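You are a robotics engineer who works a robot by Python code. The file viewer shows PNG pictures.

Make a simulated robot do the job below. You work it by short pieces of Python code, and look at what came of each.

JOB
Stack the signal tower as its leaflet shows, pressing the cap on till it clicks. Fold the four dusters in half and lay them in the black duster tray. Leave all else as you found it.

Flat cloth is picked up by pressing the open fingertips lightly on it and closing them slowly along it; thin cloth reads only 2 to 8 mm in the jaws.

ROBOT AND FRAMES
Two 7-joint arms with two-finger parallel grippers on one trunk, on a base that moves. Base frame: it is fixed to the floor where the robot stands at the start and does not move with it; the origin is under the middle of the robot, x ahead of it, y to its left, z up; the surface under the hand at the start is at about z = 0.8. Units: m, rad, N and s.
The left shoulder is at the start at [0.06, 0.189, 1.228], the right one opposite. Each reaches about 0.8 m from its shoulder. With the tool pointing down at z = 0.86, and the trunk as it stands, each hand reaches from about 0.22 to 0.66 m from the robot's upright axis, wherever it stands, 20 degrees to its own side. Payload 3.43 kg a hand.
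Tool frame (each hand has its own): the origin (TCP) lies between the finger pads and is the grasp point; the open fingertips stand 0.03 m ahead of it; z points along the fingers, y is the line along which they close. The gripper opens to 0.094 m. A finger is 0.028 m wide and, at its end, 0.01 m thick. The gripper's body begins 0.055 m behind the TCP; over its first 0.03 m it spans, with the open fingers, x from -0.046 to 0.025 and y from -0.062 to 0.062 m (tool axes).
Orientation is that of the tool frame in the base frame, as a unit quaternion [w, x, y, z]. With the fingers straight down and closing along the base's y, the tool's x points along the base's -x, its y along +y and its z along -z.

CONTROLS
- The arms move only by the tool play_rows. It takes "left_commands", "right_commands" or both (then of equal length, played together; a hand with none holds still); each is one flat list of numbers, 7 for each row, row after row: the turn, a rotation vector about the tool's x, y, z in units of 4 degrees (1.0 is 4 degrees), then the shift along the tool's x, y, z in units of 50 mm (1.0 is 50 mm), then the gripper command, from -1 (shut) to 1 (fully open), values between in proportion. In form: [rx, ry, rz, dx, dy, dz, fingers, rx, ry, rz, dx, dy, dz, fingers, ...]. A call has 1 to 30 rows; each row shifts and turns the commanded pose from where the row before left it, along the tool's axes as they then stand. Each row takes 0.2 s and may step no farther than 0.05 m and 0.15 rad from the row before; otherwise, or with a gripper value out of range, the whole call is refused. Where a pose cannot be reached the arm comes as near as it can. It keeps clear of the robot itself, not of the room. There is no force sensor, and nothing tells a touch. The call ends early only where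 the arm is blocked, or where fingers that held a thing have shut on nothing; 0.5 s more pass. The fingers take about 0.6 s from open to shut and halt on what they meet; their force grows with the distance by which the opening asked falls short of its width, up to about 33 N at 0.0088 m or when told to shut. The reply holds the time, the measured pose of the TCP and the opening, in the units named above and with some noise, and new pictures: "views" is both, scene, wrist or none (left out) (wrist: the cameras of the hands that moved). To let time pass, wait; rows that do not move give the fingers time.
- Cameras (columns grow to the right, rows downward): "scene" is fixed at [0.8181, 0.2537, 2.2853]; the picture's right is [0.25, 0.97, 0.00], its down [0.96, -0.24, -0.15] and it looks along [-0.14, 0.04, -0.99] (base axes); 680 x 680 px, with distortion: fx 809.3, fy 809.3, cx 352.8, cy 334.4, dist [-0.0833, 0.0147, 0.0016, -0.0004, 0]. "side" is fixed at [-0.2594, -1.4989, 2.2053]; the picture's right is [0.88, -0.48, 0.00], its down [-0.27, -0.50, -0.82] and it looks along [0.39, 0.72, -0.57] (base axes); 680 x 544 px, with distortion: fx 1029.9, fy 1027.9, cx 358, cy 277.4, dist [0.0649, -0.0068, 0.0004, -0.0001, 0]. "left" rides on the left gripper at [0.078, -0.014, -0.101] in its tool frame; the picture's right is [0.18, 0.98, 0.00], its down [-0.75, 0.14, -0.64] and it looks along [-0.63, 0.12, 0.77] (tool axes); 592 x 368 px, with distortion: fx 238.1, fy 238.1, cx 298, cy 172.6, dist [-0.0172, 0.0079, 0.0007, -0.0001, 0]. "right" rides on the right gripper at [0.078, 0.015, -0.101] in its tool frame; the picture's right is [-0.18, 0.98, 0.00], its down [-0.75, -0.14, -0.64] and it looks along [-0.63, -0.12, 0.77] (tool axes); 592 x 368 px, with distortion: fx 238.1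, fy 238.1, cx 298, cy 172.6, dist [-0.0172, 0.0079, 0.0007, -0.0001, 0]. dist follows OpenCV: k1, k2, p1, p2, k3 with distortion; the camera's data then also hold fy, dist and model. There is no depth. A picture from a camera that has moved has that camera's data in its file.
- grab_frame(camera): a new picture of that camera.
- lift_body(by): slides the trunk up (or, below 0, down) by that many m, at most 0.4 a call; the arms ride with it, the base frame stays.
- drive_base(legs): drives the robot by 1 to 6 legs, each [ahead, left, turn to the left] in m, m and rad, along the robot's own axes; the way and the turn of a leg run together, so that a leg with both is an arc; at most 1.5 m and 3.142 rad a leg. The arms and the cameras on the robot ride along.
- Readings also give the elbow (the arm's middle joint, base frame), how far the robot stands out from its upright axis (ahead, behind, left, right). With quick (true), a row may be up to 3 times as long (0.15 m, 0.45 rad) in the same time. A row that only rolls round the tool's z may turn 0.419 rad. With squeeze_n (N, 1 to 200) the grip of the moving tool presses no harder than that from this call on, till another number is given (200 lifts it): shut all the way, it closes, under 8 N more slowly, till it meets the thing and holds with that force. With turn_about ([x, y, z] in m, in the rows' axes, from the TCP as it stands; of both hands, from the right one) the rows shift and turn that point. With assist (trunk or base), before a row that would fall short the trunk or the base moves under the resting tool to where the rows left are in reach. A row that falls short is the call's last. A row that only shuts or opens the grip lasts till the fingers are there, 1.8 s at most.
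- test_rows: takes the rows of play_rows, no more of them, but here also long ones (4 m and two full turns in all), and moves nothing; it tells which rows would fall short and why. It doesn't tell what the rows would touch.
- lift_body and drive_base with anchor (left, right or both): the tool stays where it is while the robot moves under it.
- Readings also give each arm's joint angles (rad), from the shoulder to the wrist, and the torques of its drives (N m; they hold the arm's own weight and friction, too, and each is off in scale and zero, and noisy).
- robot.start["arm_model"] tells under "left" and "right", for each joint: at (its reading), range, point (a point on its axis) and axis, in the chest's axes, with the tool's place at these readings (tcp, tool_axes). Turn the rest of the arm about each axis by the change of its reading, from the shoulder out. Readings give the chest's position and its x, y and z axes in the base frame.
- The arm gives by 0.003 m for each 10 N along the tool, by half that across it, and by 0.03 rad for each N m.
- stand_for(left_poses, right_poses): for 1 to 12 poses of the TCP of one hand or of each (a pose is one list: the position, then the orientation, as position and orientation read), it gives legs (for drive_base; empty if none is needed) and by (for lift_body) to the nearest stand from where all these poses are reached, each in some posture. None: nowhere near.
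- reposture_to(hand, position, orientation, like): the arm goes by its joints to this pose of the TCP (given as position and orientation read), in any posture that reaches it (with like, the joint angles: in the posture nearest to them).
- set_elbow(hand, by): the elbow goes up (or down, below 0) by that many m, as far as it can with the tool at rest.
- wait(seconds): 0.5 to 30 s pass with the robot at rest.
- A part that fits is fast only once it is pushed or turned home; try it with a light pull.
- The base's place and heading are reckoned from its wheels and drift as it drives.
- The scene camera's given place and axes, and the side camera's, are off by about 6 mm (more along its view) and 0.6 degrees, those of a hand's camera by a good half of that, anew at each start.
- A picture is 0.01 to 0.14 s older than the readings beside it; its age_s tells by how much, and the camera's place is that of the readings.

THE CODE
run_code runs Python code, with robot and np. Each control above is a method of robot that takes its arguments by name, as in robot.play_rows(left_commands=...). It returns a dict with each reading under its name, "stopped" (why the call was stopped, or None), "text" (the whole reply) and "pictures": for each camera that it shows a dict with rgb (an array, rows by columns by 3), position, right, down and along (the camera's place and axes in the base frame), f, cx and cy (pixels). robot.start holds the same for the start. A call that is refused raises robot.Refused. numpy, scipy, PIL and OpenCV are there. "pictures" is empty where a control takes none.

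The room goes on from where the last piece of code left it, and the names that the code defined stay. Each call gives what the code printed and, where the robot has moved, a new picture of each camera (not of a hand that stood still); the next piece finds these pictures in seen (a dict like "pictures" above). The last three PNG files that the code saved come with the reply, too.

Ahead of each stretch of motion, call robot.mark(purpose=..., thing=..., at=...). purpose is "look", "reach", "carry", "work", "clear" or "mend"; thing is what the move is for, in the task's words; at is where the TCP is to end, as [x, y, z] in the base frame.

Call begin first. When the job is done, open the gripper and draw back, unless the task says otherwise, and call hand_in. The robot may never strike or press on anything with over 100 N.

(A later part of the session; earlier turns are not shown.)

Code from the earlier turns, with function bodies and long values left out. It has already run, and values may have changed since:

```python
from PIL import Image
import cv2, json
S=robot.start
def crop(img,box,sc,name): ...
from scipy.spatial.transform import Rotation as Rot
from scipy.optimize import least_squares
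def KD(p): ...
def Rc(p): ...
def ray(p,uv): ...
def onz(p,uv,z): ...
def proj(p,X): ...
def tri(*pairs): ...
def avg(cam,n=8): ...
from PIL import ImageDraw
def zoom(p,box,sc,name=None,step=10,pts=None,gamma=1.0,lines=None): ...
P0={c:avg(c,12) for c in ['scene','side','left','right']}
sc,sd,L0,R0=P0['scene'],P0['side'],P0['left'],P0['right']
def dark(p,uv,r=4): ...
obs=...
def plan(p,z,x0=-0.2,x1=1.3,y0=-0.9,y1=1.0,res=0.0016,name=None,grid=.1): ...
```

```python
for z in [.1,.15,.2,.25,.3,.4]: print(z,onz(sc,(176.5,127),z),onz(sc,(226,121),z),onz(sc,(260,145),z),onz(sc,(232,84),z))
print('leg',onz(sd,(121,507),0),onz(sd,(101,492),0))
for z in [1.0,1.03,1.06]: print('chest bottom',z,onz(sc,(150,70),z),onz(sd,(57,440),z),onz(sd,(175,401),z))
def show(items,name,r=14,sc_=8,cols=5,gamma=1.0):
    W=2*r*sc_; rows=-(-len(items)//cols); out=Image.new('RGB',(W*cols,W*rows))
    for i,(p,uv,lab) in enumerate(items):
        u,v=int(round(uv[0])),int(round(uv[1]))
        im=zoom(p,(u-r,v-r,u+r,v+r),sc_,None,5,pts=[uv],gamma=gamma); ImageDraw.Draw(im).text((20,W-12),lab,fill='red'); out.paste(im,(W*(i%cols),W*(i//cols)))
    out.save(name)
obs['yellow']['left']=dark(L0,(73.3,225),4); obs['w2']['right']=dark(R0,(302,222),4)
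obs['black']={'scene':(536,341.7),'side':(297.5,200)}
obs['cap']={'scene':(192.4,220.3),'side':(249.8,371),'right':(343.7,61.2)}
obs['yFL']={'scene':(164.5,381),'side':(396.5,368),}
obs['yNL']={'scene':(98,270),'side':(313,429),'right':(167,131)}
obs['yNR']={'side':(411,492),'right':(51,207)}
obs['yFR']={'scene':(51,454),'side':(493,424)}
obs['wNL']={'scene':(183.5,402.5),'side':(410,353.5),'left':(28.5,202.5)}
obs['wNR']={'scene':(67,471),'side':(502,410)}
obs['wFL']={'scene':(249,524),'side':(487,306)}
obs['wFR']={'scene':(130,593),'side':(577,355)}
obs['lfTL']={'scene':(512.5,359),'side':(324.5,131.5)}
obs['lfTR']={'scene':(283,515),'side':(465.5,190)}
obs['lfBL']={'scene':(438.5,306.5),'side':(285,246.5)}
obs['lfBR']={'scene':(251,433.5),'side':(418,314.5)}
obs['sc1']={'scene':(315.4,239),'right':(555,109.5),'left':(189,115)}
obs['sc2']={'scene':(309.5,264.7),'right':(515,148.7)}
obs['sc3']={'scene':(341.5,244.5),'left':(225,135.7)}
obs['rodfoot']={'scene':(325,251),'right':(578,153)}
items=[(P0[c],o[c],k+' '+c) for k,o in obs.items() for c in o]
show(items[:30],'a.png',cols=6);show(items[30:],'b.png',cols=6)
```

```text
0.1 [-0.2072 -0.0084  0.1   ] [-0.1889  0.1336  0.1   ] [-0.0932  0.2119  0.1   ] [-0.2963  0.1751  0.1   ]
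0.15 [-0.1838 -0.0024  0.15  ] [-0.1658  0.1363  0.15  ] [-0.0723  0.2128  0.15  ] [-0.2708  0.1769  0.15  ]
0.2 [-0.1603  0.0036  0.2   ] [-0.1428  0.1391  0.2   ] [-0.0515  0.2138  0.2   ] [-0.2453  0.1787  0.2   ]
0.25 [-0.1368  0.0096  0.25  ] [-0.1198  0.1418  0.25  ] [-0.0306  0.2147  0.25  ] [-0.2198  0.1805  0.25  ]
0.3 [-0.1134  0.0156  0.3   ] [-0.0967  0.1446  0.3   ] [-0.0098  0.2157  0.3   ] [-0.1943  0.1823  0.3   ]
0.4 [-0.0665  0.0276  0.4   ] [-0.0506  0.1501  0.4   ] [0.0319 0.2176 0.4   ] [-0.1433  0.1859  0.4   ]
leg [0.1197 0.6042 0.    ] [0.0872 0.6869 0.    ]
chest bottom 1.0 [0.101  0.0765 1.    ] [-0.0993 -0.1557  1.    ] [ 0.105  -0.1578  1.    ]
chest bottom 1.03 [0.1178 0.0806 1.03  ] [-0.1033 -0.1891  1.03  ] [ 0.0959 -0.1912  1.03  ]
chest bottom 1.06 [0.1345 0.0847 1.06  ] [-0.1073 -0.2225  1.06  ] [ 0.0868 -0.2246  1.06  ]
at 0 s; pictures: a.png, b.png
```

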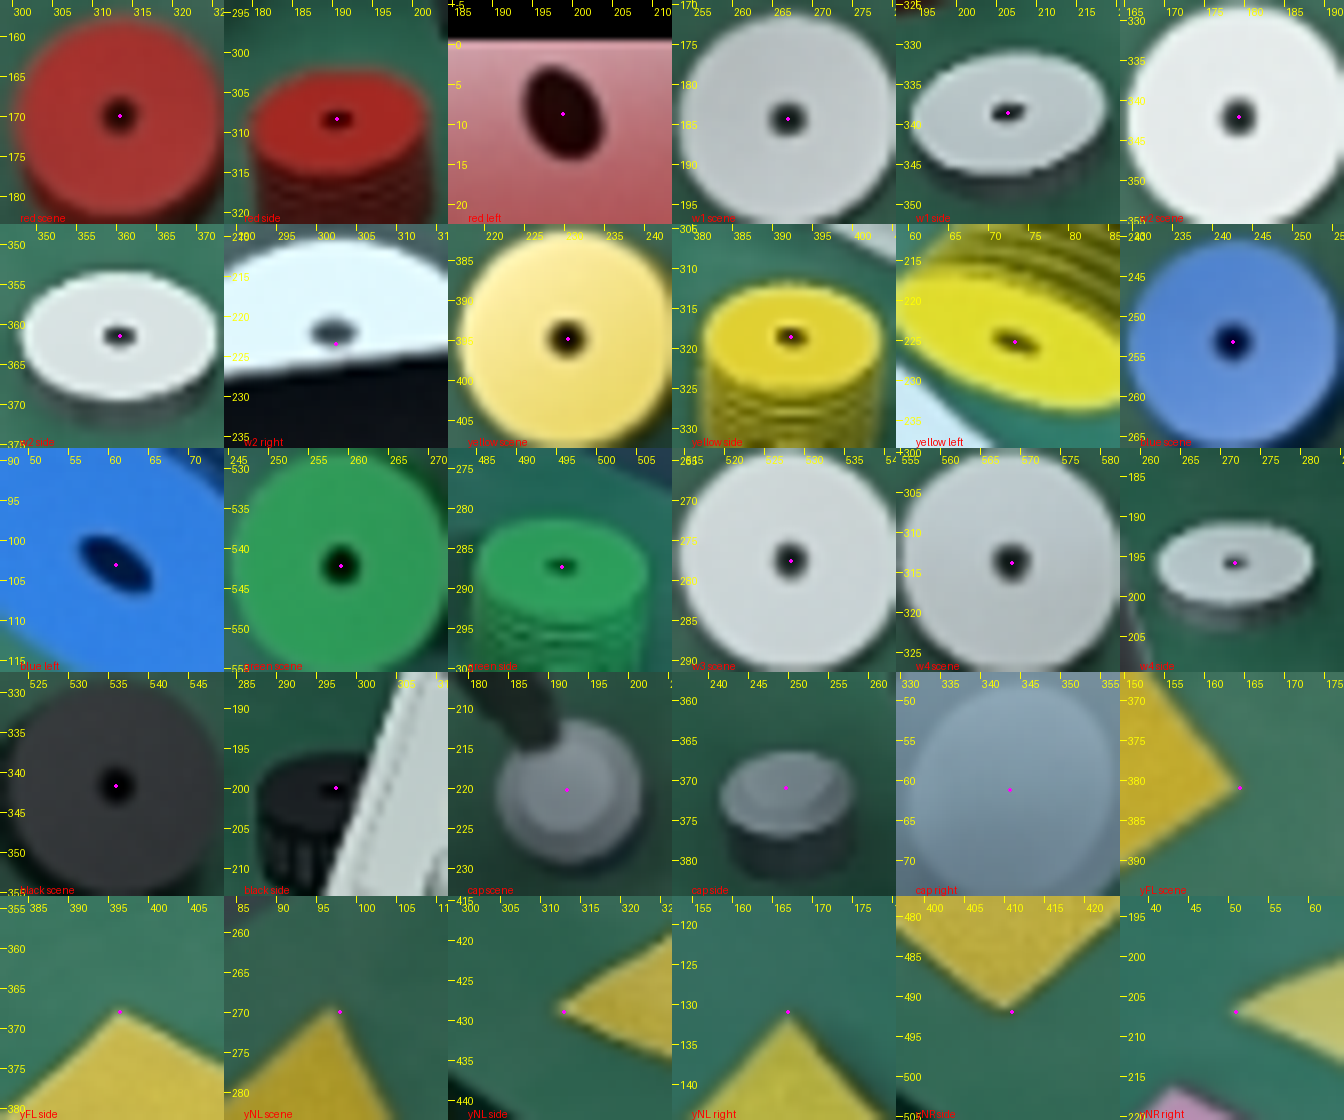

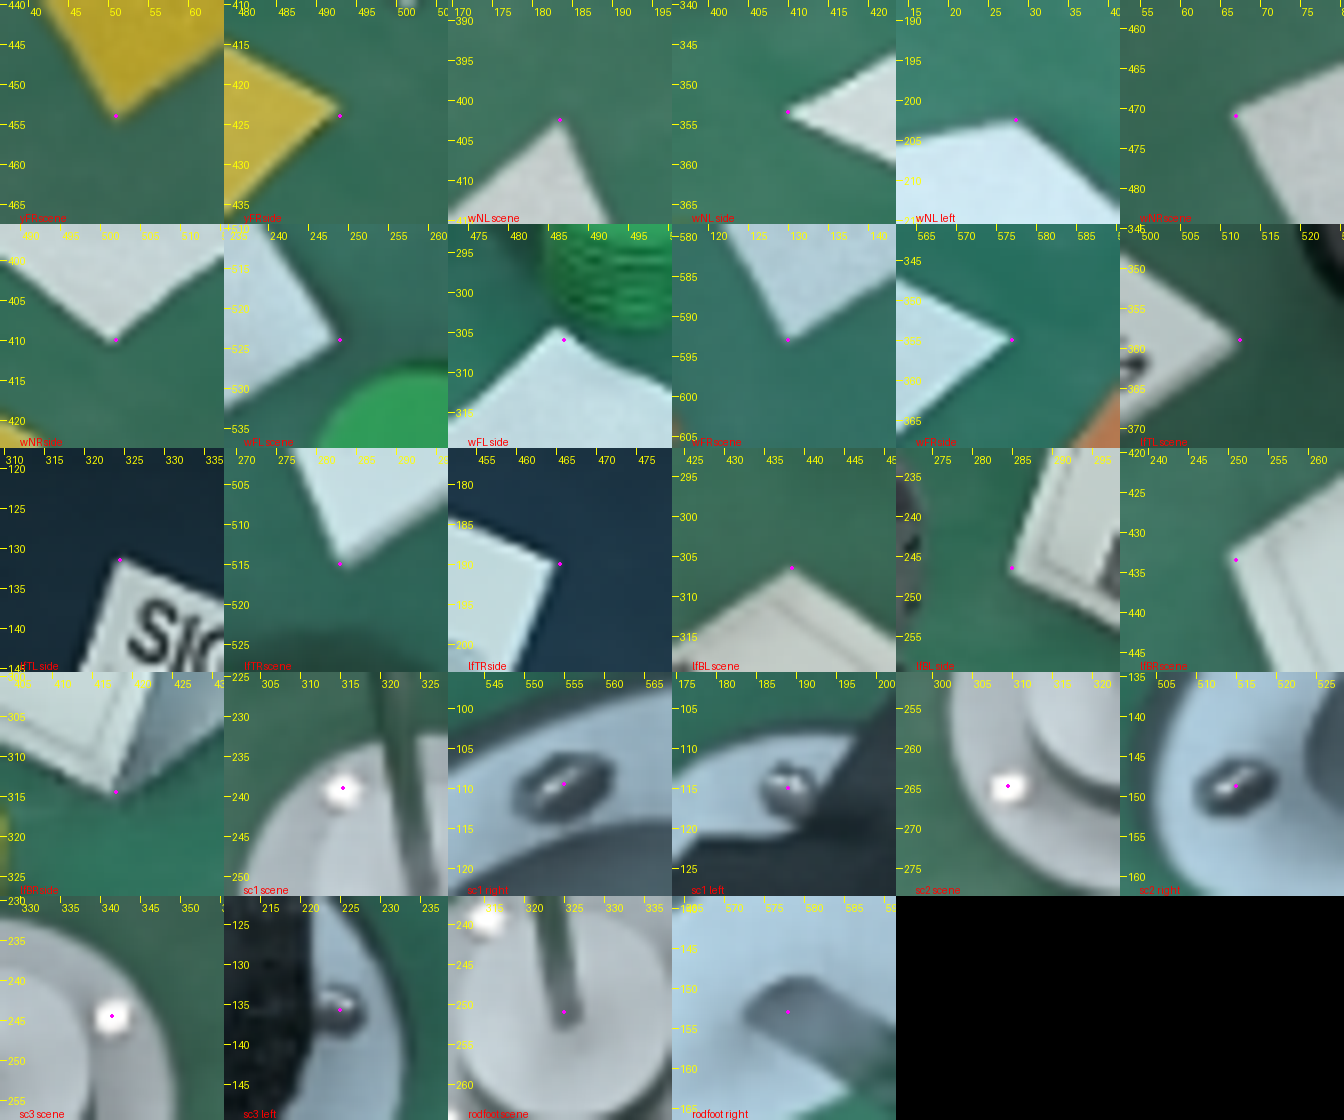

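```python
obs['w2']['right']=(302.2,222.1); obs['yNL']['scene']=(97.3,269.3); obs['yNL']['side']=(312.2,428.5); obs['yNR']['side']=(410.2,491.7)
obs['yFR']['side']=(493,423.2); obs['wFL']['side']=(486,304.2); obs['lfBR']['scene']=(250,433); obs['black']['side']=(296.7,200.2)
def adj(p,d):
    q=dict(p); R=Rot.from_rotvec(d[3:]).as_matrix()@Rc(p)
    q['position']=np.array(p['position'])+d[:3]; q['right'],q['down'],q['along']=R.T; return q
cams=['scene','side','left','right']; names=list(obs)
grp={k:'cloth' for k in names if k[:2] in('yF','yN','wN','wF')}
grp.update({k:'mod' for k in ['red','yellow','blue','green']}); grp.update({k:'disc' for k in ['w1','w2','w3','w4']}); grp.update({k:'scr' for k in ['sc1','sc2','sc3']})
G=['cloth','mod','disc','scr']
X0=[tri(*[(P0[c],obs[k][c]) for c in obs[k]])[0] if len(obs[k])>1 else onz(sc,obs[k]['scene'],.81) for k in names]
def res(x):
    C={c:adj(P0[c],x[6*i:6*i+6]) for i,c in enumerate(cams)}; zs=x[24:28]; X=x[28:].reshape(-1,3); r=[]
    for i,c in enumerate(cams):
        s=(.005,.007) if i<2 else (.003,.005)
        r+=list(x[6*i:6*i+3]/s[0])+list(x[6*i+3:6*i+6]/s[1])
    for k,Xk in zip(names,X):
        s=.2 if grp.get(k) in('mod','disc') else .5
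        for c in obs[k]: r+=list((proj(C[c],Xk)-obs[k][c])/(s*(2 if (k[:2]=='sc' or k=='rodfoot') and c!='scene' else 1)))
        if k in grp: r.append((Xk[2]-zs[G.index(grp[k])])/(.0005 if grp[k]=='cloth' else .0001))
    return np.array(r)
sol=least_squares(res,np.r_[np.zeros(24),.802,.83,.81,.81,np.ravel(X0)],loss='soft_l1',x_scale=.01)
x=sol.x; print(sol.cost,len(sol.fun)); print(x[:24].reshape(4,6)); print(dict(zip(G,x[24:28])))
DC={c:x[6*i:6*i+6] for i,c in enumerate(cams)}
PT=dict(zip(names,x[28:].reshape(-1,3)))
SC=adj(sc,DC['scene']);SD=adj(sd,DC['side'])
for k in names: print(k,PT[k],[np.round(proj(adj(P0[c],DC[c]),PT[k])-obs[k][c],1) for c in obs[k]])
# rod tip
f=PT['rodfoot']
for z in [1.0,1.02,1.04,1.06]: print(z,proj(SC,[f[0],f[1],z]))
for k,uv in dict(a=(446.5,35),b=(660.5,332.5),c=(0,312),d=(145,680)).items(): print(k,onz(SC,uv,.8))
for k,uv in dict(a=(461.5,61),b=(564.5,203),c=(457,273.5)).items(): print('tray',k,onz(SC,uv,.84))
print('trayfloor',onz(SC,(459.5,76),.803),onz(SC,(552,208),.803))
```

```text
20.67612411102915 159
[[ 0.0027 -0.0012  0.012  -0.0078 -0.013  -0.0013]
 [-0.0017  0.0051 -0.0057 -0.0015 -0.0015 -0.0063]
 [-0.0086  0.0018  0.0047 -0.0042 -0.0044  0.006 ]
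 [ 0.0049 -0.0039 -0.009   0.0133 -0.0014  0.0022]]
{'cloth': np.float64(0.797520321424567), 'mod': np.float64(0.8275596456221475), 'disc': np.float64(0.8063836416594321), 'scr': np.float64(0.8046730403486803)}
red [0.304  0.3007 0.8276] [array([ 0., -0.]), array([ 0.1, -0. ]), array([ 0., -0.])]
w1 [0.3025 0.2081 0.8064] [array([0. , 0.1]), array([-0.1,  0.1])]
w2 [ 0.5583 -0.0211  0.8064] [array([ 0., -0.]), array([-0.,  0.]), array([-0.,  0.])]
yellow [0.6793 0.0522 0.8276] [array([-0. , -0.1]), array([0.1, 0. ]), array([0. , 0.1])]
blue [0.4284 0.1339 0.8276] [array([0. , 0.1]), array([ 0., -0.])]
green [0.9476 0.0414 0.8276] [array([-0.,  0.]), array([-0., -0.])]
w3 [0.6012 0.643  0.8064] [array([ 0., -0.])]
w4 [0.6864 0.6982 0.8064] [array([-0. , -0.1]), array([ 0.1, -0.1])]
black [0.7225 0.6192 0.8234] [array([ 0.1, -0.2]), array([0.3, 0. ])]
cap [0.3381 0.055  0.8139] [array([ 0.2, -0. ]), array([ 0.2, -0.2]), array([-0.1, -0.1])]
yFL [ 0.6207 -0.0661  0.7974] [array([-0.1, -0.1]), array([ 0.1, -0.3])]
yNL [ 0.3802 -0.1461  0.7975] [array([-0.2, -0.1]), array([-0.4,  0.1]), array([0.1, 0.3])]
yNR [ 0.4631 -0.3817  0.7978] [array([0.1, 0.2]), array([ 0.1, -0.3])]
yFR [ 0.7013 -0.3031  0.7974] [array([-0.1,  0. ]), array([-0.1, -0.2])]
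wNL [ 0.6692 -0.0398  0.7975] [array([0.2, 0.2]), array([-0.2,  0.3]), array([-0.1,  0.1])]
wNR [ 0.7392 -0.2801  0.7974] [array([-0.1,  0.1]), array([-0.1, -0.2])]
wFL [0.914  0.0274 0.7977] [array([ 0.3, -0.1]), array([0.2, 0.9])]
wFR [ 0.9822 -0.2135  0.7974] [array([-0.1, -0. ]), array([-0. , -0.3])]
lfTL [0.7554 0.5174 1.0602] [array([ 0., -0.]), array([0., 0.])]
lfTR [0.8975 0.1189 1.0596] [array([-0.1,  0.3]), array([-0.5,  0. ])]
lfBL [0.6124 0.4645 0.8021] [array([-0. ,  0.2]), array([-0.3, -0. ])]
lfBR [0.7545 0.0674 0.8018] [array([-0.1,  0.3]), array([-0.4, -0. ])]
sc1 [0.4295 0.272  0.8047] [array([-0.1, -0. ]), array([ 0.1, -0. ]), array([0.2, 0.2])]
sc2 [0.4753 0.2495 0.8047] [array([0., 0.]), array([ 0. , -0.1])]
sc3 [0.4523 0.3177 0.8047] [array([0.1, 0. ]), array([-0.3, -0.1])]
rodfoot [0.4648 0.2835 0.8378] [array([ 0., -0.]), array([-0.,  0.])]
1.0 [321.2409 227.8638]
1.02 [320.7141 224.6228]
1.04 [320.1713 221.2835]
1.06 [319.6118 217.8415]
a [0.0856 0.6257 0.8   ]
b [0.7631 0.8599 0.8   ]
c [ 0.4147 -0.3452  0.8   ]
d [ 1.1384 -0.2208  0.8   ]
tray a [0.1648 0.6292 0.84  ]
tray b [0.4858 0.7402 0.84  ]
tray c [0.5664 0.5084 0.84  ]
trayfloor [0.1779 0.6263 0.803 ] [0.481  0.7263 0.803 ]
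at 0 s; pictures: none, as the robot has not moved
```

```python
AM=S['arm_model']
def q2R(q): return Rot.from_quat([q[1],q[2],q[3],q[0]]).as_matrix()
def R2q(R): q=Rot.from_matrix(R).as_quat(); return [q[3],q[0],q[1],q[2]]
def fk(h,q,full=False):
    m=AM[h]; R=np.eye(3); t=np.zeros(3); pts=[]
    for i in range(7):
        a=np.array(m['axis'][i]);a/=np.linalg.norm(a);p=np.array(m['point'][i])
        pts.append(R@p+t)
        Ri=Rot.from_rotvec(a*(q[i]-m['at'][i])).as_matrix()
        t=R@(p-Ri@p)+t; R=R@Ri
    T=np.array(m['tool_axes']).T
    return (R@np.array(m['tcp'])+t,R@T,pts) if full else (R@np.array(m['tcp'])+t,R@T)
def ik(h,p,R,base=(0,0,0),cz=1.228,q0=None):
    Rb=Rot.from_euler('z',base[2]).as_matrix(); pc=Rb.T@(np.array(p)-[base[0],base[1],cz]); Rcc=Rb.T@R
    rg=np.array(AM[h]['range']); q0=np.array(AM[h]['at'] if q0 is None else q0); q0=np.clip(q0,rg[:,0]+.031,rg[:,1]-.031)
    def r(q):
        a,b=fk(h,q); return np.r_[(a-pc)*100,Rot.from_matrix(b@Rcc.T).as_rotvec()*30,(q-q0)*.03]
    s=least_squares(r,q0,bounds=(rg[:,0]+.03,rg[:,1]-.03),max_nfev=60)
    return s.x,np.linalg.norm(s.fun[:3])/100,np.linalg.norm(s.fun[3:6])/30
def Rt(az,t):
    "fingers lean forward by t deg from straight down, towards azimuth az deg"
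    return Rot.from_euler('z',az,degrees=True).as_matrix()@Rot.from_euler('y',-t,degrees=True).as_matrix()@np.diag([-1.,1,-1])
print(Rt(0,45))
CT={}
for h in ['left','right']:
    R=q2R(S[h+'_orientation']);p=np.array(S[h+'_position']);c=S['pictures'][h]
    CT[h]=dict(c,position=R.T@(c['position']-p),right=R.T@c['right'],down=R.T@c['down'],along=R.T@c['along']); CT[h].pop('rgb')
    print(h,CT[h])
def fing(w): return np.array([[x,s*y,z] for s in(-1,1) for y in(w/2,w/2+.01) for x in(-.014,.014) for z in(.03,)])
ims=[]
for h in ['left','right']:
    zoom(P0[h],(130,80,470,250),4,h+'.png',10,pts=proj(CT[h],fing(.094)),gamma=.5)
```

```text
[[-0.7071  0.      0.7071]
 [ 0.      1.      0.    ]
 [-0.7071  0.     -0.7071]]
left {'position': array([ 0.0774, -0.015 , -0.1015]), 'right': array([0.1842, 0.9829, 0.001 ]), 'down': array([-0.7534,  0.1417, -0.6421]), 'along': array([-0.6313,  0.1176,  0.7666]), 'f': 238.1, 'cx': 298.0, 'cy': 172.6, 'fy': 238.1, 'dist': array([-0.0172,  0.0079,  0.0007, -0.0001,  0.    ]), 'model': 'radial', 'age_s': 0.027}
right {'position': array([ 0.0784,  0.0153, -0.1007]), 'right': array([-0.1828,  0.9831,  0.002 ]), 'down': array([-0.7547, -0.1389, -0.6412]), 'along': array([-0.6301, -0.1186,  0.7674]), 'f': 238.1, 'cx': 298.0, 'cy': 172.6, 'fy': 238.1, 'dist': array([-0.0172,  0.0079,  0.0007, -0.0001,  0.    ]), 'model': 'radial', 'age_s': 0.023}
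at 0 s; pictures: left.png, right.png
```

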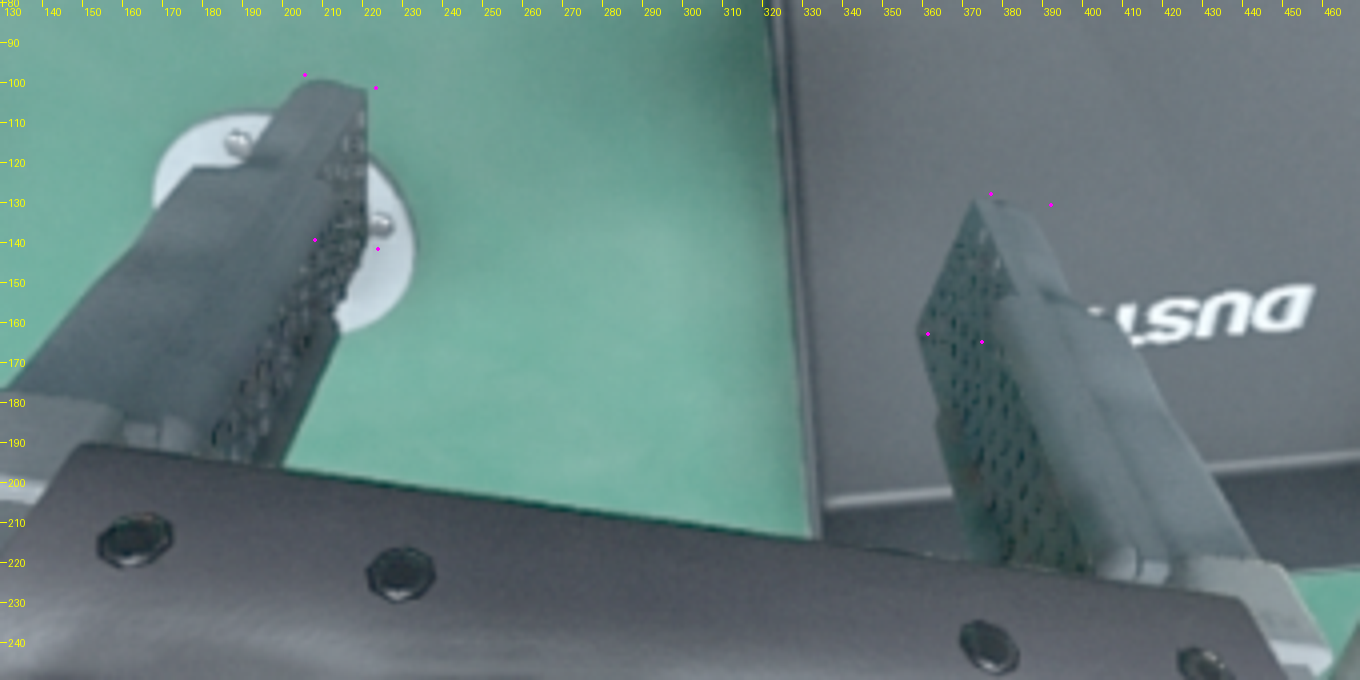

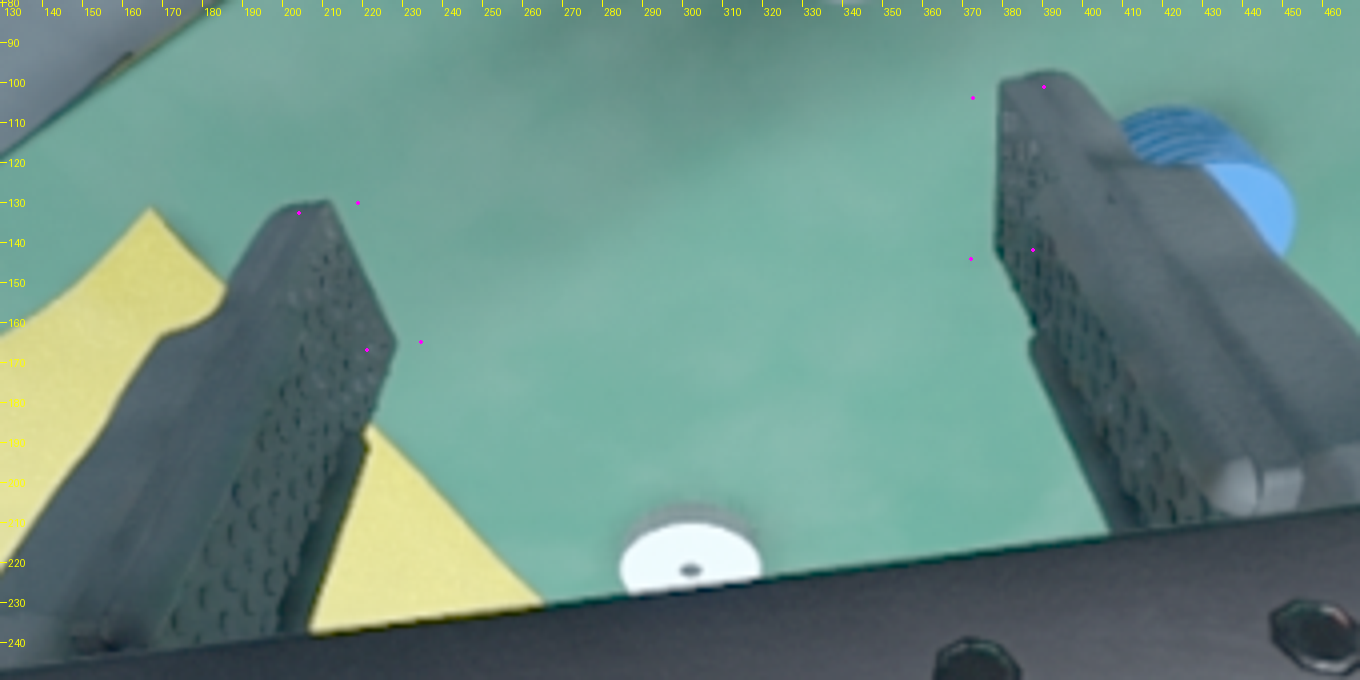

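```python
FT={'left':[((.014,-.047,.03),(221.3,102)),((-.014,-.047,.03),(221.4,139.5)),((.014,.047,.03),(373.5,129.5)),((-.014,.047,.03),(358.5,162.5))],
'right':[((.014,-.047,.03),(211.5,129.5)),((-.014,-.047,.03),(228.7,165)),((.014,.047,.03),(379.3,99.7)),((-.014,.047,.03),(378,142))]}
SCR={'left':[(163,214.2),(229.7,222.7),(376.8,241),(431,247)],'right':[(124.5,275),(190.5,267.5),(373.7,248.5),(459.5,238.5)]}
show([(P0[h],uv,h) for h in SCR for uv in SCR[h]]+[(P0[h],uv,h) for h in FT for _,uv in FT[h]],'a.png',r=16,cols=4,gamma=.45)
NOM={}
for h in CT:
    s=-1 if h=='left' else 1
    a=np.array([-.63,-.118*s,.767]);a/=np.linalg.norm(a); r_=np.array([-.1835*s,.983,0.]); r_-=a*(a@r_); r_/=np.linalg.norm(r_)
    NOM[h]=dict(CT[h],position=np.array([.078,.0146*s,-.101]),right=r_,down=np.cross(a,r_),along=a)
def toolpose(p,h):
    "tool pose from the told camera data"
    R=Rc(p)@Rc(NOM[h]).T; return np.array(p['position'])-R@NOM[h]['position'],R
def incam(ct,t,R,p=None):
    q=dict(p or ct); q['position']=t+R@ct['position']; q['right'],q['down'],q['along']=(R@Rc(ct)).T; return q
TP0={h:toolpose(P0[h],h) for h in CT}
print(TP0)
def build(x):
    C={c:adj(P0[c],x[6*i:6*i+6]) for i,c in enumerate(cams[:2])}; ct={}
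    for j,h in enumerate(['left','right']):
        ct[h]=adj(NOM[h],x[12+6*j:18+6*j]); e=x[24+6*j:30+6*j]; t,R=TP0[h]
        C[h]=incam(ct[h],t+e[:3],Rot.from_rotvec(e[3:]).as_matrix()@R,P0[h])
    return C,ct
def res(x):
    C,ct=build(x); zs=x[36:40]; sx,sz,y1,y2,tz,tx=x[40:46]; X=x[46:].reshape(-1,3); r=[]
    for i,c in enumerate(cams):
        p=P0[c] if i<2 else NOM[c]; k=1 if i<2 else .6
        r+=list(x[6*i:6*i+3]@Rc(p)/np.array([.004,.004,.012])/k)+list(x[6*i+3:6*i+6]/.008/k)
    for j in range(2): r+=list(x[24+6*j:27+6*j]/.0025)+list(x[27+6*j:30+6*j]/.005)
    r+=[(tz-.03)/.001,(tx-.014)/.0005]
    for h in FT:
        for P,uv in FT[h]: r+=list((proj(ct[h],[np.sign(P[0])*tx,P[1],tz])-uv)/.7)
        for y,uv in zip([-y2,-y1,y1,y2],SCR[h]): r+=list((proj(ct[h],[sx,y,sz])-uv)/1.)
    for k,Xk in zip(names,X):
        s=.2 if grp.get(k) in('mod','disc') else .5
        for c in obs[k]: r+=list((proj(C[c],Xk)-obs[k][c])/(s*(2 if (k[:2]=='sc' or k=='rodfoot') and c!='scene' else 1)))
        if k in grp: r.append((Xk[2]-zs[G.index(grp[k])])/(.0005 if grp[k]=='cloth' else .0001))
    return np.array(r)
sol=least_squares(res,np.r_[np.zeros(36),.798,.828,.806,.805,.025,-.06,.022,.04,.03,.014,np.ravel([PT[k] for k in names])],loss='soft_l1',x_scale=.01)
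x=sol.x; print(sol.cost); print(x[:36].reshape(6,6)); print(x[36:46]); print(np.round(sol.fun[38:70],1))
C0,CAL=build(x); SC,SD=C0['scene'],C0['side']; PT=dict(zip(names,x[46:].reshape(-1,3)))
for k in names: print(k,PT[k])
```

```text
{'left': (array([0.3498, 0.4   , 0.9846]), array([[-1.    ,  0.0035, -0.0027],
       [ 0.0036,  1.    , -0.003 ],
       [ 0.0026, -0.003 , -1.    ]])), 'right': (array([0.347 , 0.0134, 0.9448]), array([[-1.    ,  0.0049, -0.0084],
       [ 0.005 ,  1.    , -0.0076],
       [ 0.0084, -0.0077, -0.9999]]))}
16.422750137600755
[[ 0.0036 -0.0011  0.0081 -0.0075 -0.0142 -0.0012]
 [ 0.0041  0.0104 -0.0098 -0.0015 -0.0015 -0.0062]
 [ 0.0004  0.0019 -0.0018  0.0076 -0.0024 -0.0051]
 [-0.0068 -0.0011  0.0104 -0.0061 -0.001   0.0001]
 [-0.0036  0.0008  0.0007 -0.0008 -0.0013  0.0013]
 [ 0.0023 -0.0008 -0.0001  0.0071 -0.002   0.003 ]]
[ 0.7972  0.8271  0.806   0.8039  0.023  -0.0615  0.0215  0.0392  0.0298  0.0133]
[-0.3 -0.1  0.3  0.9 -0.6 -0.3 -0.1 -0.3  0.   0.1  0.2 -0.   0.  -0.3  0.2  0.3 -0.1 -0.4 -0.3  0.3  0.   0.1 -0.  -0.1 -0.1 -0.5  0.1  0.2  0.2
 -0.2 -0.1  0.4]
red [0.3081 0.3011 0.8271]
w1 [0.3067 0.2088 0.806 ]
w2 [ 0.5617 -0.0198  0.806 ]
yellow [0.6823 0.0533 0.8271]
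blue [0.4321 0.1348 0.8271]
green [0.95   0.0426 0.8271]
w3 [0.6044 0.6426 0.806 ]
w4 [0.6894 0.6978 0.806 ]
black [0.7254 0.619  0.8228]
cap [0.3421 0.056  0.8134]
yFL [ 0.624  -0.0646  0.7971]
yNL [ 0.3841 -0.1443  0.7971]
yNR [ 0.467  -0.3792  0.7974]
yFR [ 0.7044 -0.301   0.7971]
wNL [ 0.6723 -0.0385  0.7973]
wNR [ 0.7422 -0.2781  0.7971]
wFL [0.9165 0.0286 0.7974]
wFR [ 0.9845 -0.2117  0.7971]
lfTL [0.758  0.5173 1.0592]
lfTR [0.8998 0.1198 1.0587]
lfBL [0.6156 0.4645 0.8017]
lfBR [0.7574 0.0685 0.8015]
sc1 [0.4332 0.2724 0.8039]
sc2 [0.4788 0.2501 0.8039]
sc3 [0.4558 0.3181 0.8039]
rodfoot [0.4684 0.284  0.837 ]
at 0 s; pictures: a.png
```

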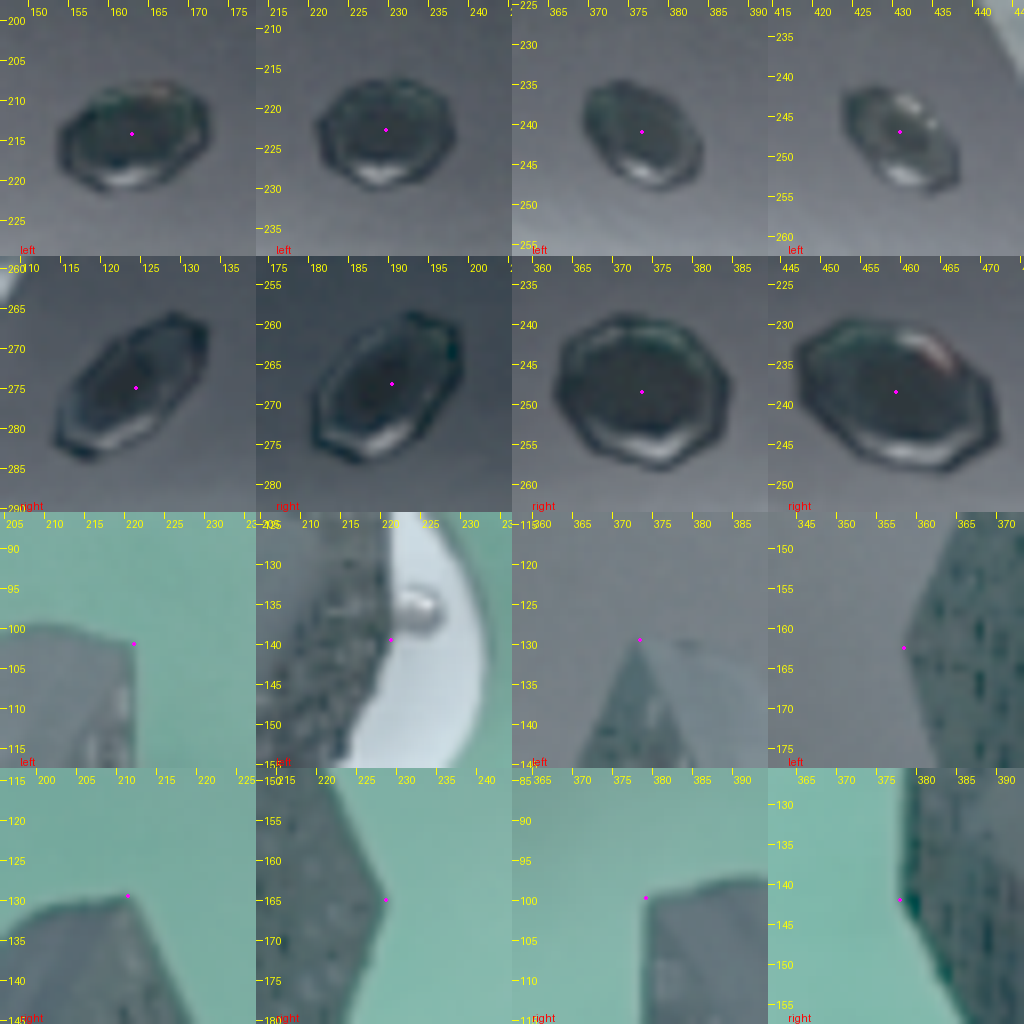

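```python
from scipy.ndimage import map_coordinates, gaussian_filter1d
def circ(c,r,a,n=(0,0,1)):
    n=np.array(n,float);n/=np.linalg.norm(n);e1=np.array([1.,0,0])-n*n[0];e1/=np.linalg.norm(e1);e2=np.cross(n,e1)
    return np.array(c)+r*(np.cos(a)[:,None]*e1+np.sin(a)[:,None]*e2)
def edges(p,uv,nn,w):
    s=np.arange(-w-1,w+1.01,.25); Q=uv[:,None,:]+s[None,:,None]*nn[:,None,:]
    img=p['rgb'].astype(float)
    pr=np.stack([map_coordinates(img[...,k],[Q[...,1],Q[...,0]],order=3,mode='nearest') for k in range(3)],-1)
    g=np.linalg.norm(gaussian_filter1d(pr,2,axis=1,order=1),axis=2)*4
    g[:,:4]*=.999; i=g[:,4:-4].argmax(1)+4; k=np.arange(len(i))
    a,b,c=g[k,i-1],g[k,i],g[k,i+1]; den=a-2*b+c
    off=np.clip(np.where(den<-1e-9,.5*(a-c)/np.where(den<-1e-9,den,1),0),-1,1)
    ok=(b>4)&(i>4)&(i<len(s)-5)&(uv[:,0]>2)&(uv[:,1]>2)&(uv[:,0]<img.shape[1]-3)&(uv[:,1]<img.shape[0]-3)
    return uv+(s[i]+off*.25)[:,None]*nn,ok
def fitcirc(p,c,r,free='xyr',arcs=((0,360),),ws=(4,2,1.5),n=(0,0,1),N=120):
    a=np.radians(np.concatenate([np.linspace(a0,a1,max(4,int(N*(a1-a0)/360)),endpoint=False) for a0,a1 in arcs]))
    v=np.r_[c,r].astype(float); idx=['xyzr'.index(k) for k in free]
    for w in ws:
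        uv=proj(p,circ(v[:3],v[3],a,n)); t=proj(p,circ(v[:3],v[3],a+.01,n))-uv; t/=np.linalg.norm(t,axis=1)[:,None]; nn=np.c_[t[:,1],-t[:,0]]
        e,ok=edges(p,uv,nn,w)
        def f(d):
            u=v.copy();u[idx]+=d; return ((proj(p,circ(u[:3],u[3],a,n))-e)*nn).sum(1)[ok]
        s=least_squares(f,np.zeros(len(idx)),loss='cauchy',f_scale=.3*max(1,w/2),x_scale=.001,diff_step=None); v[idx]+=s.x
    return v,np.median(abs(s.fun)),int((abs(s.fun)<.5).sum()),e[ok]
TOP={}
for k in ['blue','red','yellow','green','w1','w2','w3','w4','black']:
    v,m,n,e=fitcirc(SC,PT[k],.025); TOP[k]=v; print(k,v,round(m,2),n)
for k in ['blue','red']:
    v,m,n,e=fitcirc(C0['left'],PT[k],.024); print('L',k,v,round(m,2),n, fitcirc(C0['left'],PT[k],.004,ws=(2,1.5))[:3])
print('w2 R',fitcirc(C0['right'],PT['w2'],.025,arcs=((80,280),))[:3])
print('blue bottom',fitcirc(C0['left'],np.r_[PT['blue'][:2],.796],.024,free='z',arcs=((90,190),))[:3])
print('cap top',fitcirc(C0['right'],PT['cap'],.010,ws=(3,2,1.5))[:3],'rim',fitcirc(C0['right'],PT['cap']-[0,0,.003],.016,ws=(3,2,1.5))[:3],fitcirc(SC,PT['cap']-[0,0,.003],.016)[:3])
print('hub',fitcirc(SC,PT['rodfoot'],.024,ws=(2,1.5))[:3],'flange',fitcirc(SC,np.r_[PT['rodfoot'][:2],.802],.043)[:3])
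show([(SC,(320.5,219.5),'tip'),(SD,proj(SD,[.4684,.284,1.05]),'tip'),(SD,(249.8,374),'cap'),(SD,(360.5,364),'w2')],'a.png',r=16,sc_=10,cols=4,gamma=.7)
```

```text
blue [0.4324 0.1348 0.8271 0.0245] 0.07 120
red [0.3082 0.3009 0.8271 0.0246] 0.06 120
yellow [0.6826 0.0533 0.8271 0.0247] 0.04 120
green [0.9498 0.0425 0.8271 0.0246] 0.07 120
w1 [0.3067 0.2089 0.806  0.0263] 0.05 120
w2 [ 0.5617 -0.0199  0.806   0.0263] 0.05 120
w3 [0.6044 0.6426 0.806  0.0263] 0.05 120
w4 [0.6894 0.6977 0.806  0.0263] 0.08 120
black [0.7259 0.6187 0.8228 0.0251] 0.07 108
L blue [0.4323 0.1347 0.8271 0.0242] 0.06 120 (array([0.4323, 0.1348, 0.8271, 0.0044]), np.float64(0.05015516577731025), 120)
L red [0.3082 0.301  0.8271 0.0243] 0.07 68 (array([0.3081, 0.3011, 0.8271, 0.0044]), np.float64(0.05314270079084745), 120)
w2 R (array([ 0.5617, -0.0199,  0.806 ,  0.0263]), np.float64(0.05112989701393754), 66)
blue bottom (array([0.4321, 0.1348, 0.7947, 0.024 ]), np.float64(0.10061232433430359), 32)
cap top (array([0.3428, 0.0561, 0.8134, 0.0112]), np.float64(0.04005254877999183), 120) rim (array([0.3423, 0.0559, 0.8104, 0.0171]), np.float64(0.05530167116965898), 120) (array([0.3415, 0.056 , 0.8104, 0.0172]), np.float64(0.07547032839422194), 106)
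hub (array([0.4694, 0.2843, 0.837 , 0.0251]), np.float64(0.08745982803935196), 104) flange (array([0.4683, 0.2841, 0.802 , 0.0444]), np.float64(0.05240364996356135), 117)
at 0 s; pictures: a.png
```

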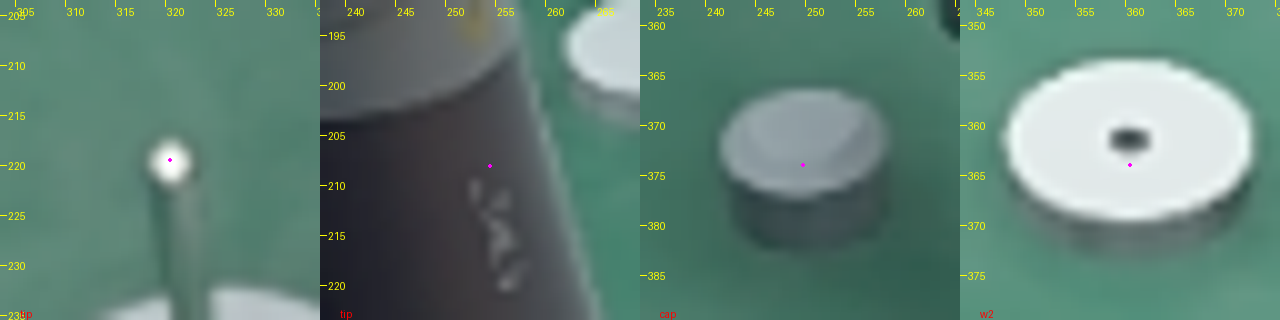

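```python
from scipy.spatial.transform import Slerp
from scipy.interpolate import PchipInterpolator
ZT=.795
ST=dict(S)
CMD={h:[np.array(S[h+'_position']),q2R(S[h+'_orientation'])] for h in CT}
for h in CT: CMD[h]=[TP0[h][0].copy(),TP0[h][1].copy()]
GR={'left':1.,'right':1.}
def gw(w): return float(np.clip(w/.094*2-1,-1,1))
def path(h,wps,v=.04,w=.12,n=None,ease=True,start=None):
    "wps: list of (p,R[,grip]); smooth curve through them -> list of (p,R,g)"
    p0,R0,g0=start if start is not None else (CMD[h][0],CMD[h][1],GR[h])
    P=[p0];Rs=[R0];Gs=[g0]
    for wp in wps:
        P.append(np.array(wp[0],float));Rs.append(Rs[-1] if len(wp)<2 or wp[1] is None else wp[1]);Gs.append(wp[2] if len(wp)>2 else Gs[-1])
    d=[max(np.linalg.norm(P[i+1]-P[i])/v,Rot.from_matrix(Rs[i].T@Rs[i+1]).magnitude()/w,.05) for i in range(len(wps))]
    s=np.r_[0,np.cumsum(d)]
    fp=PchipInterpolator(s,np.array(P)); fr=Slerp(s,Rot.from_matrix(Rs))
    N=n or int(np.ceil(s[-1]+(1 if ease else 0)))
    while True:
        k=np.arange(1,N+1)
        if ease and N>2:
            sp=np.ones(N); sp[0]=.55; sp[-1]=.45
            u=np.cumsum(sp)/sp.sum()*s[-1]
        else: u=k/N*s[-1]
        u=np.minimum(u,s[-1])
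        out=[(fp(a),fr(a).as_matrix(),float(np.interp(a,s,Gs))) for a in u]
        pp=[p0]+[o[0] for o in out]; rr=[R0]+[o[1] for o in out]
        if max(np.linalg.norm(np.diff(pp,axis=0),axis=1))<.0495 and max(Rot.from_matrix(rr[i].T@rr[i+1]).magnitude() for i in range(N))<.148: return out
        N+=1
def torows(poses,p,R):
    rows=[]
    for P,Rn,g in poses:
        rows.append(list(Rot.from_matrix(R.T@Rn).as_rotvec()/np.radians(4))+list(R.T@(P-p)/.05)+[g]); p,R=P,Rn
    return rows
def flat(r): return [float(a) for b in r for a in b]
def azt(R):
    y=R[:,1]; az=np.degrees(np.arctan2(-y[0],y[1])); f=np.array([np.cos(np.radians(az)),np.sin(np.radians(az)),0])
    return round(az,2),round(np.degrees(np.arctan2(R[:,2]@f,-R[2,2])),2),round(np.degrees(np.arcsin(y[2])),2)
def report(r,hs):
    ST.update(r)
    for h in hs:
        p=np.array(r[h+'_position']);R=q2R(r[h+'_orientation'])
        print(h,'at',p,'err mm',np.round((p-CMD[h][0])*1e3,1),'az,t,roll',np.array(azt(R)),'rot err',np.round(Rot.from_matrix(R@CMD[h][1].T).as_rotvec(),3),'w',r[h+'_gripper_width'],'q',r[h+'_joint angles'],'tq',r[h+'_joint torques'])
    print('t',r['t'],'stopped',r['stopped'],'chest',r['chest position'],'base',r['robot x, y, heading'])
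def play(left=None,right=None,**kw):
    H={h:ps for h,ps in dict(left=left,right=right).items() if ps}
    N=max(map(len,H.values()))
    for h in H: H[h]=list(H[h])+[H[h][-1]]*(N-len(H[h]))
    for i in range(0,N,30):
        a={h+'_commands':flat(torows(H[h][i:i+30],*CMD[h])) for h in H}
        r=robot.play_rows(**a,**kw)
        for h in H: CMD[h]=[np.array(H[h][i:i+30][-1][0]),H[h][i:i+30][-1][1]]; GR[h]=H[h][i:i+30][-1][2]
        if r['stopped']: print(r['text']); break
    report(r,H); return r
def test(h,wps):
    r=robot.test_rows(**{h+'_commands':flat(torows([(np.array(w[0]),w[1],GR[h]) for w in wps],*CMD[h]))}); return r['text']
def fw(az): return np.array([np.cos(np.radians(az)),np.sin(np.radians(az)),0])
def lf(az): return fw(az+90)
UP=np.array([0,0,1.])
def gpose(xy,az,t,clear,zt=None,ahead=0.):
    "TCP with the fingers' lowest corner 'clear' above zt, under the axis xy"
    R=Rt(az,t); c=np.array([xy[0],xy[1],(ZT if zt is None else zt)+clear])+fw(az)*ahead
    return c-R@np.array([.0135,0,.03]),R
ROD=np.array([.4684,.284,1.049])
g,Rg=gpose(PT['blue'],40,45,.007); pre=g-fw(40)*.025+UP*.04
top,Rr=gpose(ROD,49,45,.007,zt=1.06); seat,_=gpose(ROD,49,45,.007,zt=.837)
print(g,pre,top,seat)
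print(test('right',[(pre,Rg),(g,Rg),(g+UP*.25,Rg),(top,Rr),(seat,Rr)]))
for p,R in [(g,Rg),(top,Rr),(seat,Rr)]: print(ik('right',p,R))
```

```text
[0.4232 0.1273 0.8328] [0.4041 0.1113 0.8728] [0.4607 0.2752 1.0978] [0.4607 0.2752 0.8748]
right hand would fall short: row 1, 2, 3 (row 1: joint 3 at its end (1 is at the shoulder); short by 0.055 m and 0.436 rad; another posture of the arm reaches the last pose; with assist the robot looks for a place from which the rows are in reach)
(array([-0.7242,  1.0706,  0.656 ,  1.3666,  0.0277, -0.7349, -0.002 ]), np.float64(3.215558752537639e-07), np.float64(1.9879726732577413e-06))
(array([-0.8588,  0.6949,  0.3022,  1.3532, -0.306 ,  0.0084,  0.3088]), np.float64(1.7575117324900732e-07), np.float64(4.32465598533532e-07))
(array([-0.859 ,  1.2654,  0.3182,  1.0566,  0.0093, -0.2819, -0.006 ]), np.float64(5.925041726468221e-07), np.float64(2.891502130014442e-06))
at 0 s; pictures: scene, side
```

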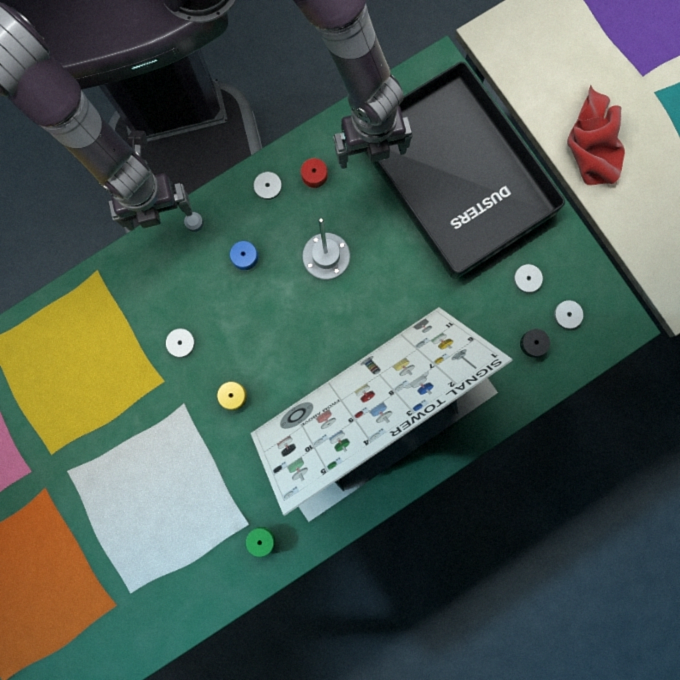

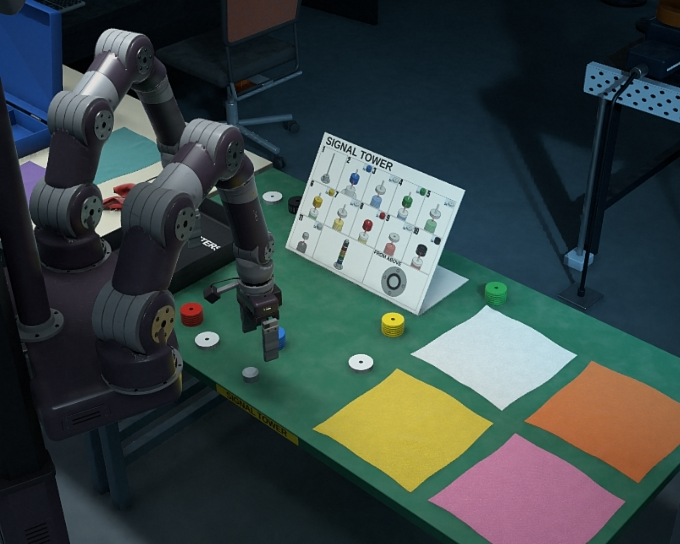

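```python
def testp(h,poses):
    r=robot.test_rows(**{h+'_commands':flat(torows(poses,*CMD[h]))}); return r['text']
def base(): return np.array(ST['robot x, y, heading'])
def chest(): return np.array(ST['chest position']),np.array(ST['chest axes']).T
def jpath(h,q1,n,g=None):
    q0=np.array(ST[h+'_joint angles']); c,A=chest(); out=[]
    sp=np.ones(n);sp[0]=.55;sp[-1]=.45
    for u in np.cumsum(sp)/sp.sum():
        p,R=fk(h,q0+(q1-q0)*u); out.append((c+A@p,A@R,GR[h] if g is None else g))
    return out
ps=path('right',[(pre,Rg)]); print(len(ps),testp('right',ps))
q1,_,_=ik('right',pre,Rg); print(q1)
ps=jpath('right',q1,10); print(testp('right',ps)); print([np.round(p[0],3) for p in ps])
ps2=ps+path('right',[(g,Rg)],start=ps[-1])
ps2+=path('right',[(g+UP*.2,Rg),(top,Rr)],start=ps2[-1])
ps2+=path('right',[(seat,Rr)],start=ps2[-1])
print(len(ps2),testp('right',ps2))
```

```text
10 right hand would fall short: row 6, 9, 10 (row 6: joint 3 at its end (1 is at the shoulder); short by 0.006 m and 0.052 rad; another posture of the arm reaches the last pose; with assist the robot looks for a place from which the rows are in reach)
[-0.7263  0.8775  0.7405  1.5241  0.0284 -0.7839 -0.0001]
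every row is in reach
[array([0.352, 0.019, 0.938]), array([0.363, 0.033, 0.924]), array([0.372, 0.045, 0.912]), array([0.381, 0.058, 0.902]), array([0.388, 0.07 , 0.893]), array([0.394, 0.081, 0.885]), array([0.399, 0.091, 0.88 ]), array([0.403, 0.101, 0.875]), array([0.405, 0.109, 0.873]), array([0.405, 0.112, 0.872])]
Traceback (most recent call last):
  File "code11", line 18, in <module>
    print(len(ps2),testp('right',ps2))
                   ~~~~~^^^^^^^^^^^^^
  File "code11", line 3, in testp
    r=robot.test_rows(**{h+'_commands':flat(torows(poses,*CMD[h]))}); return r['text']
Refused: commands must be a list of 7 to 210 entries
at 0 s; pictures: scene, side
```

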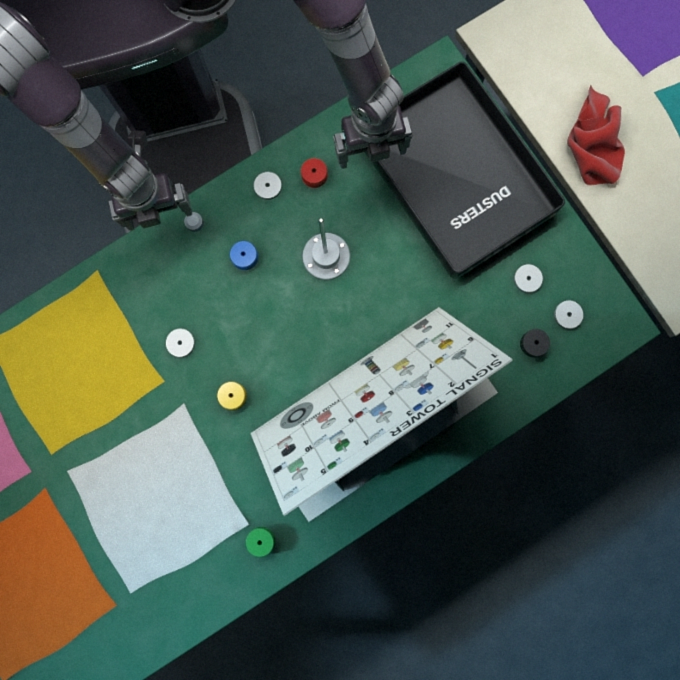

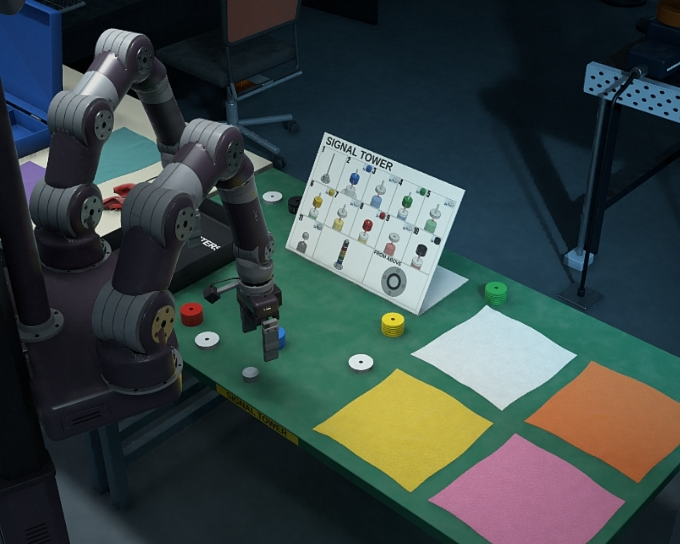

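```python
def shoulder(h):
    c,A=chest(); return c+A@np.array(AM[h]['point'][1])
def radial(h,xy):
    s=shoulder(h); return np.degrees(np.arctan2(xy[1]-s[1],xy[0]-s[0]))
a1=radial('right',PT['blue']); a2=radial('right',ROD); print(a1,a2)
g,Rg=gpose(PT['blue'],a1,45,.007); pre=g-fw(a1)*.025+UP*.04
top,Rr=gpose(ROD,a2,45,.007,zt=1.06); seat,_=gpose(ROD,a2,45,.007,zt=.837)
q1,_,_=ik('right',pre,Rg); ps=jpath('right',q1,10); ps[-1]=(pre,Rg,1.)
txt=testp('right',ps+[(g,Rg,1),(g+UP*.2,Rg,1),(top,Rr,1),(seat,Rr,1)]); print(txt)
if txt.startswith('every'):
    robot.mark(purpose='reach',thing='blue module',at=list(g))
    r=play(right=ps)
```

```text
41.01150434291731 49.179871019263786
every row is in reach
right at [0.404  0.1095 0.8738] err mm [-0.5 -1.3  1. ] az,t,roll [40.99 45.11  0.09] rot err [ 0.003 -0.    -0.   ] w 0.0939 q [-0.712, 0.85, 0.773, 1.527, -0.007, -0.799, 0.003] tq [0.05, -12.15, -8.26, -2.0, 0.2, -0.97, -0.03]
t 3.2 stopped None chest [0.0017, 0.0018, 1.228] base [0.0009, 0.0024, -0.002]
at 3 s; pictures: scene, right, side
```

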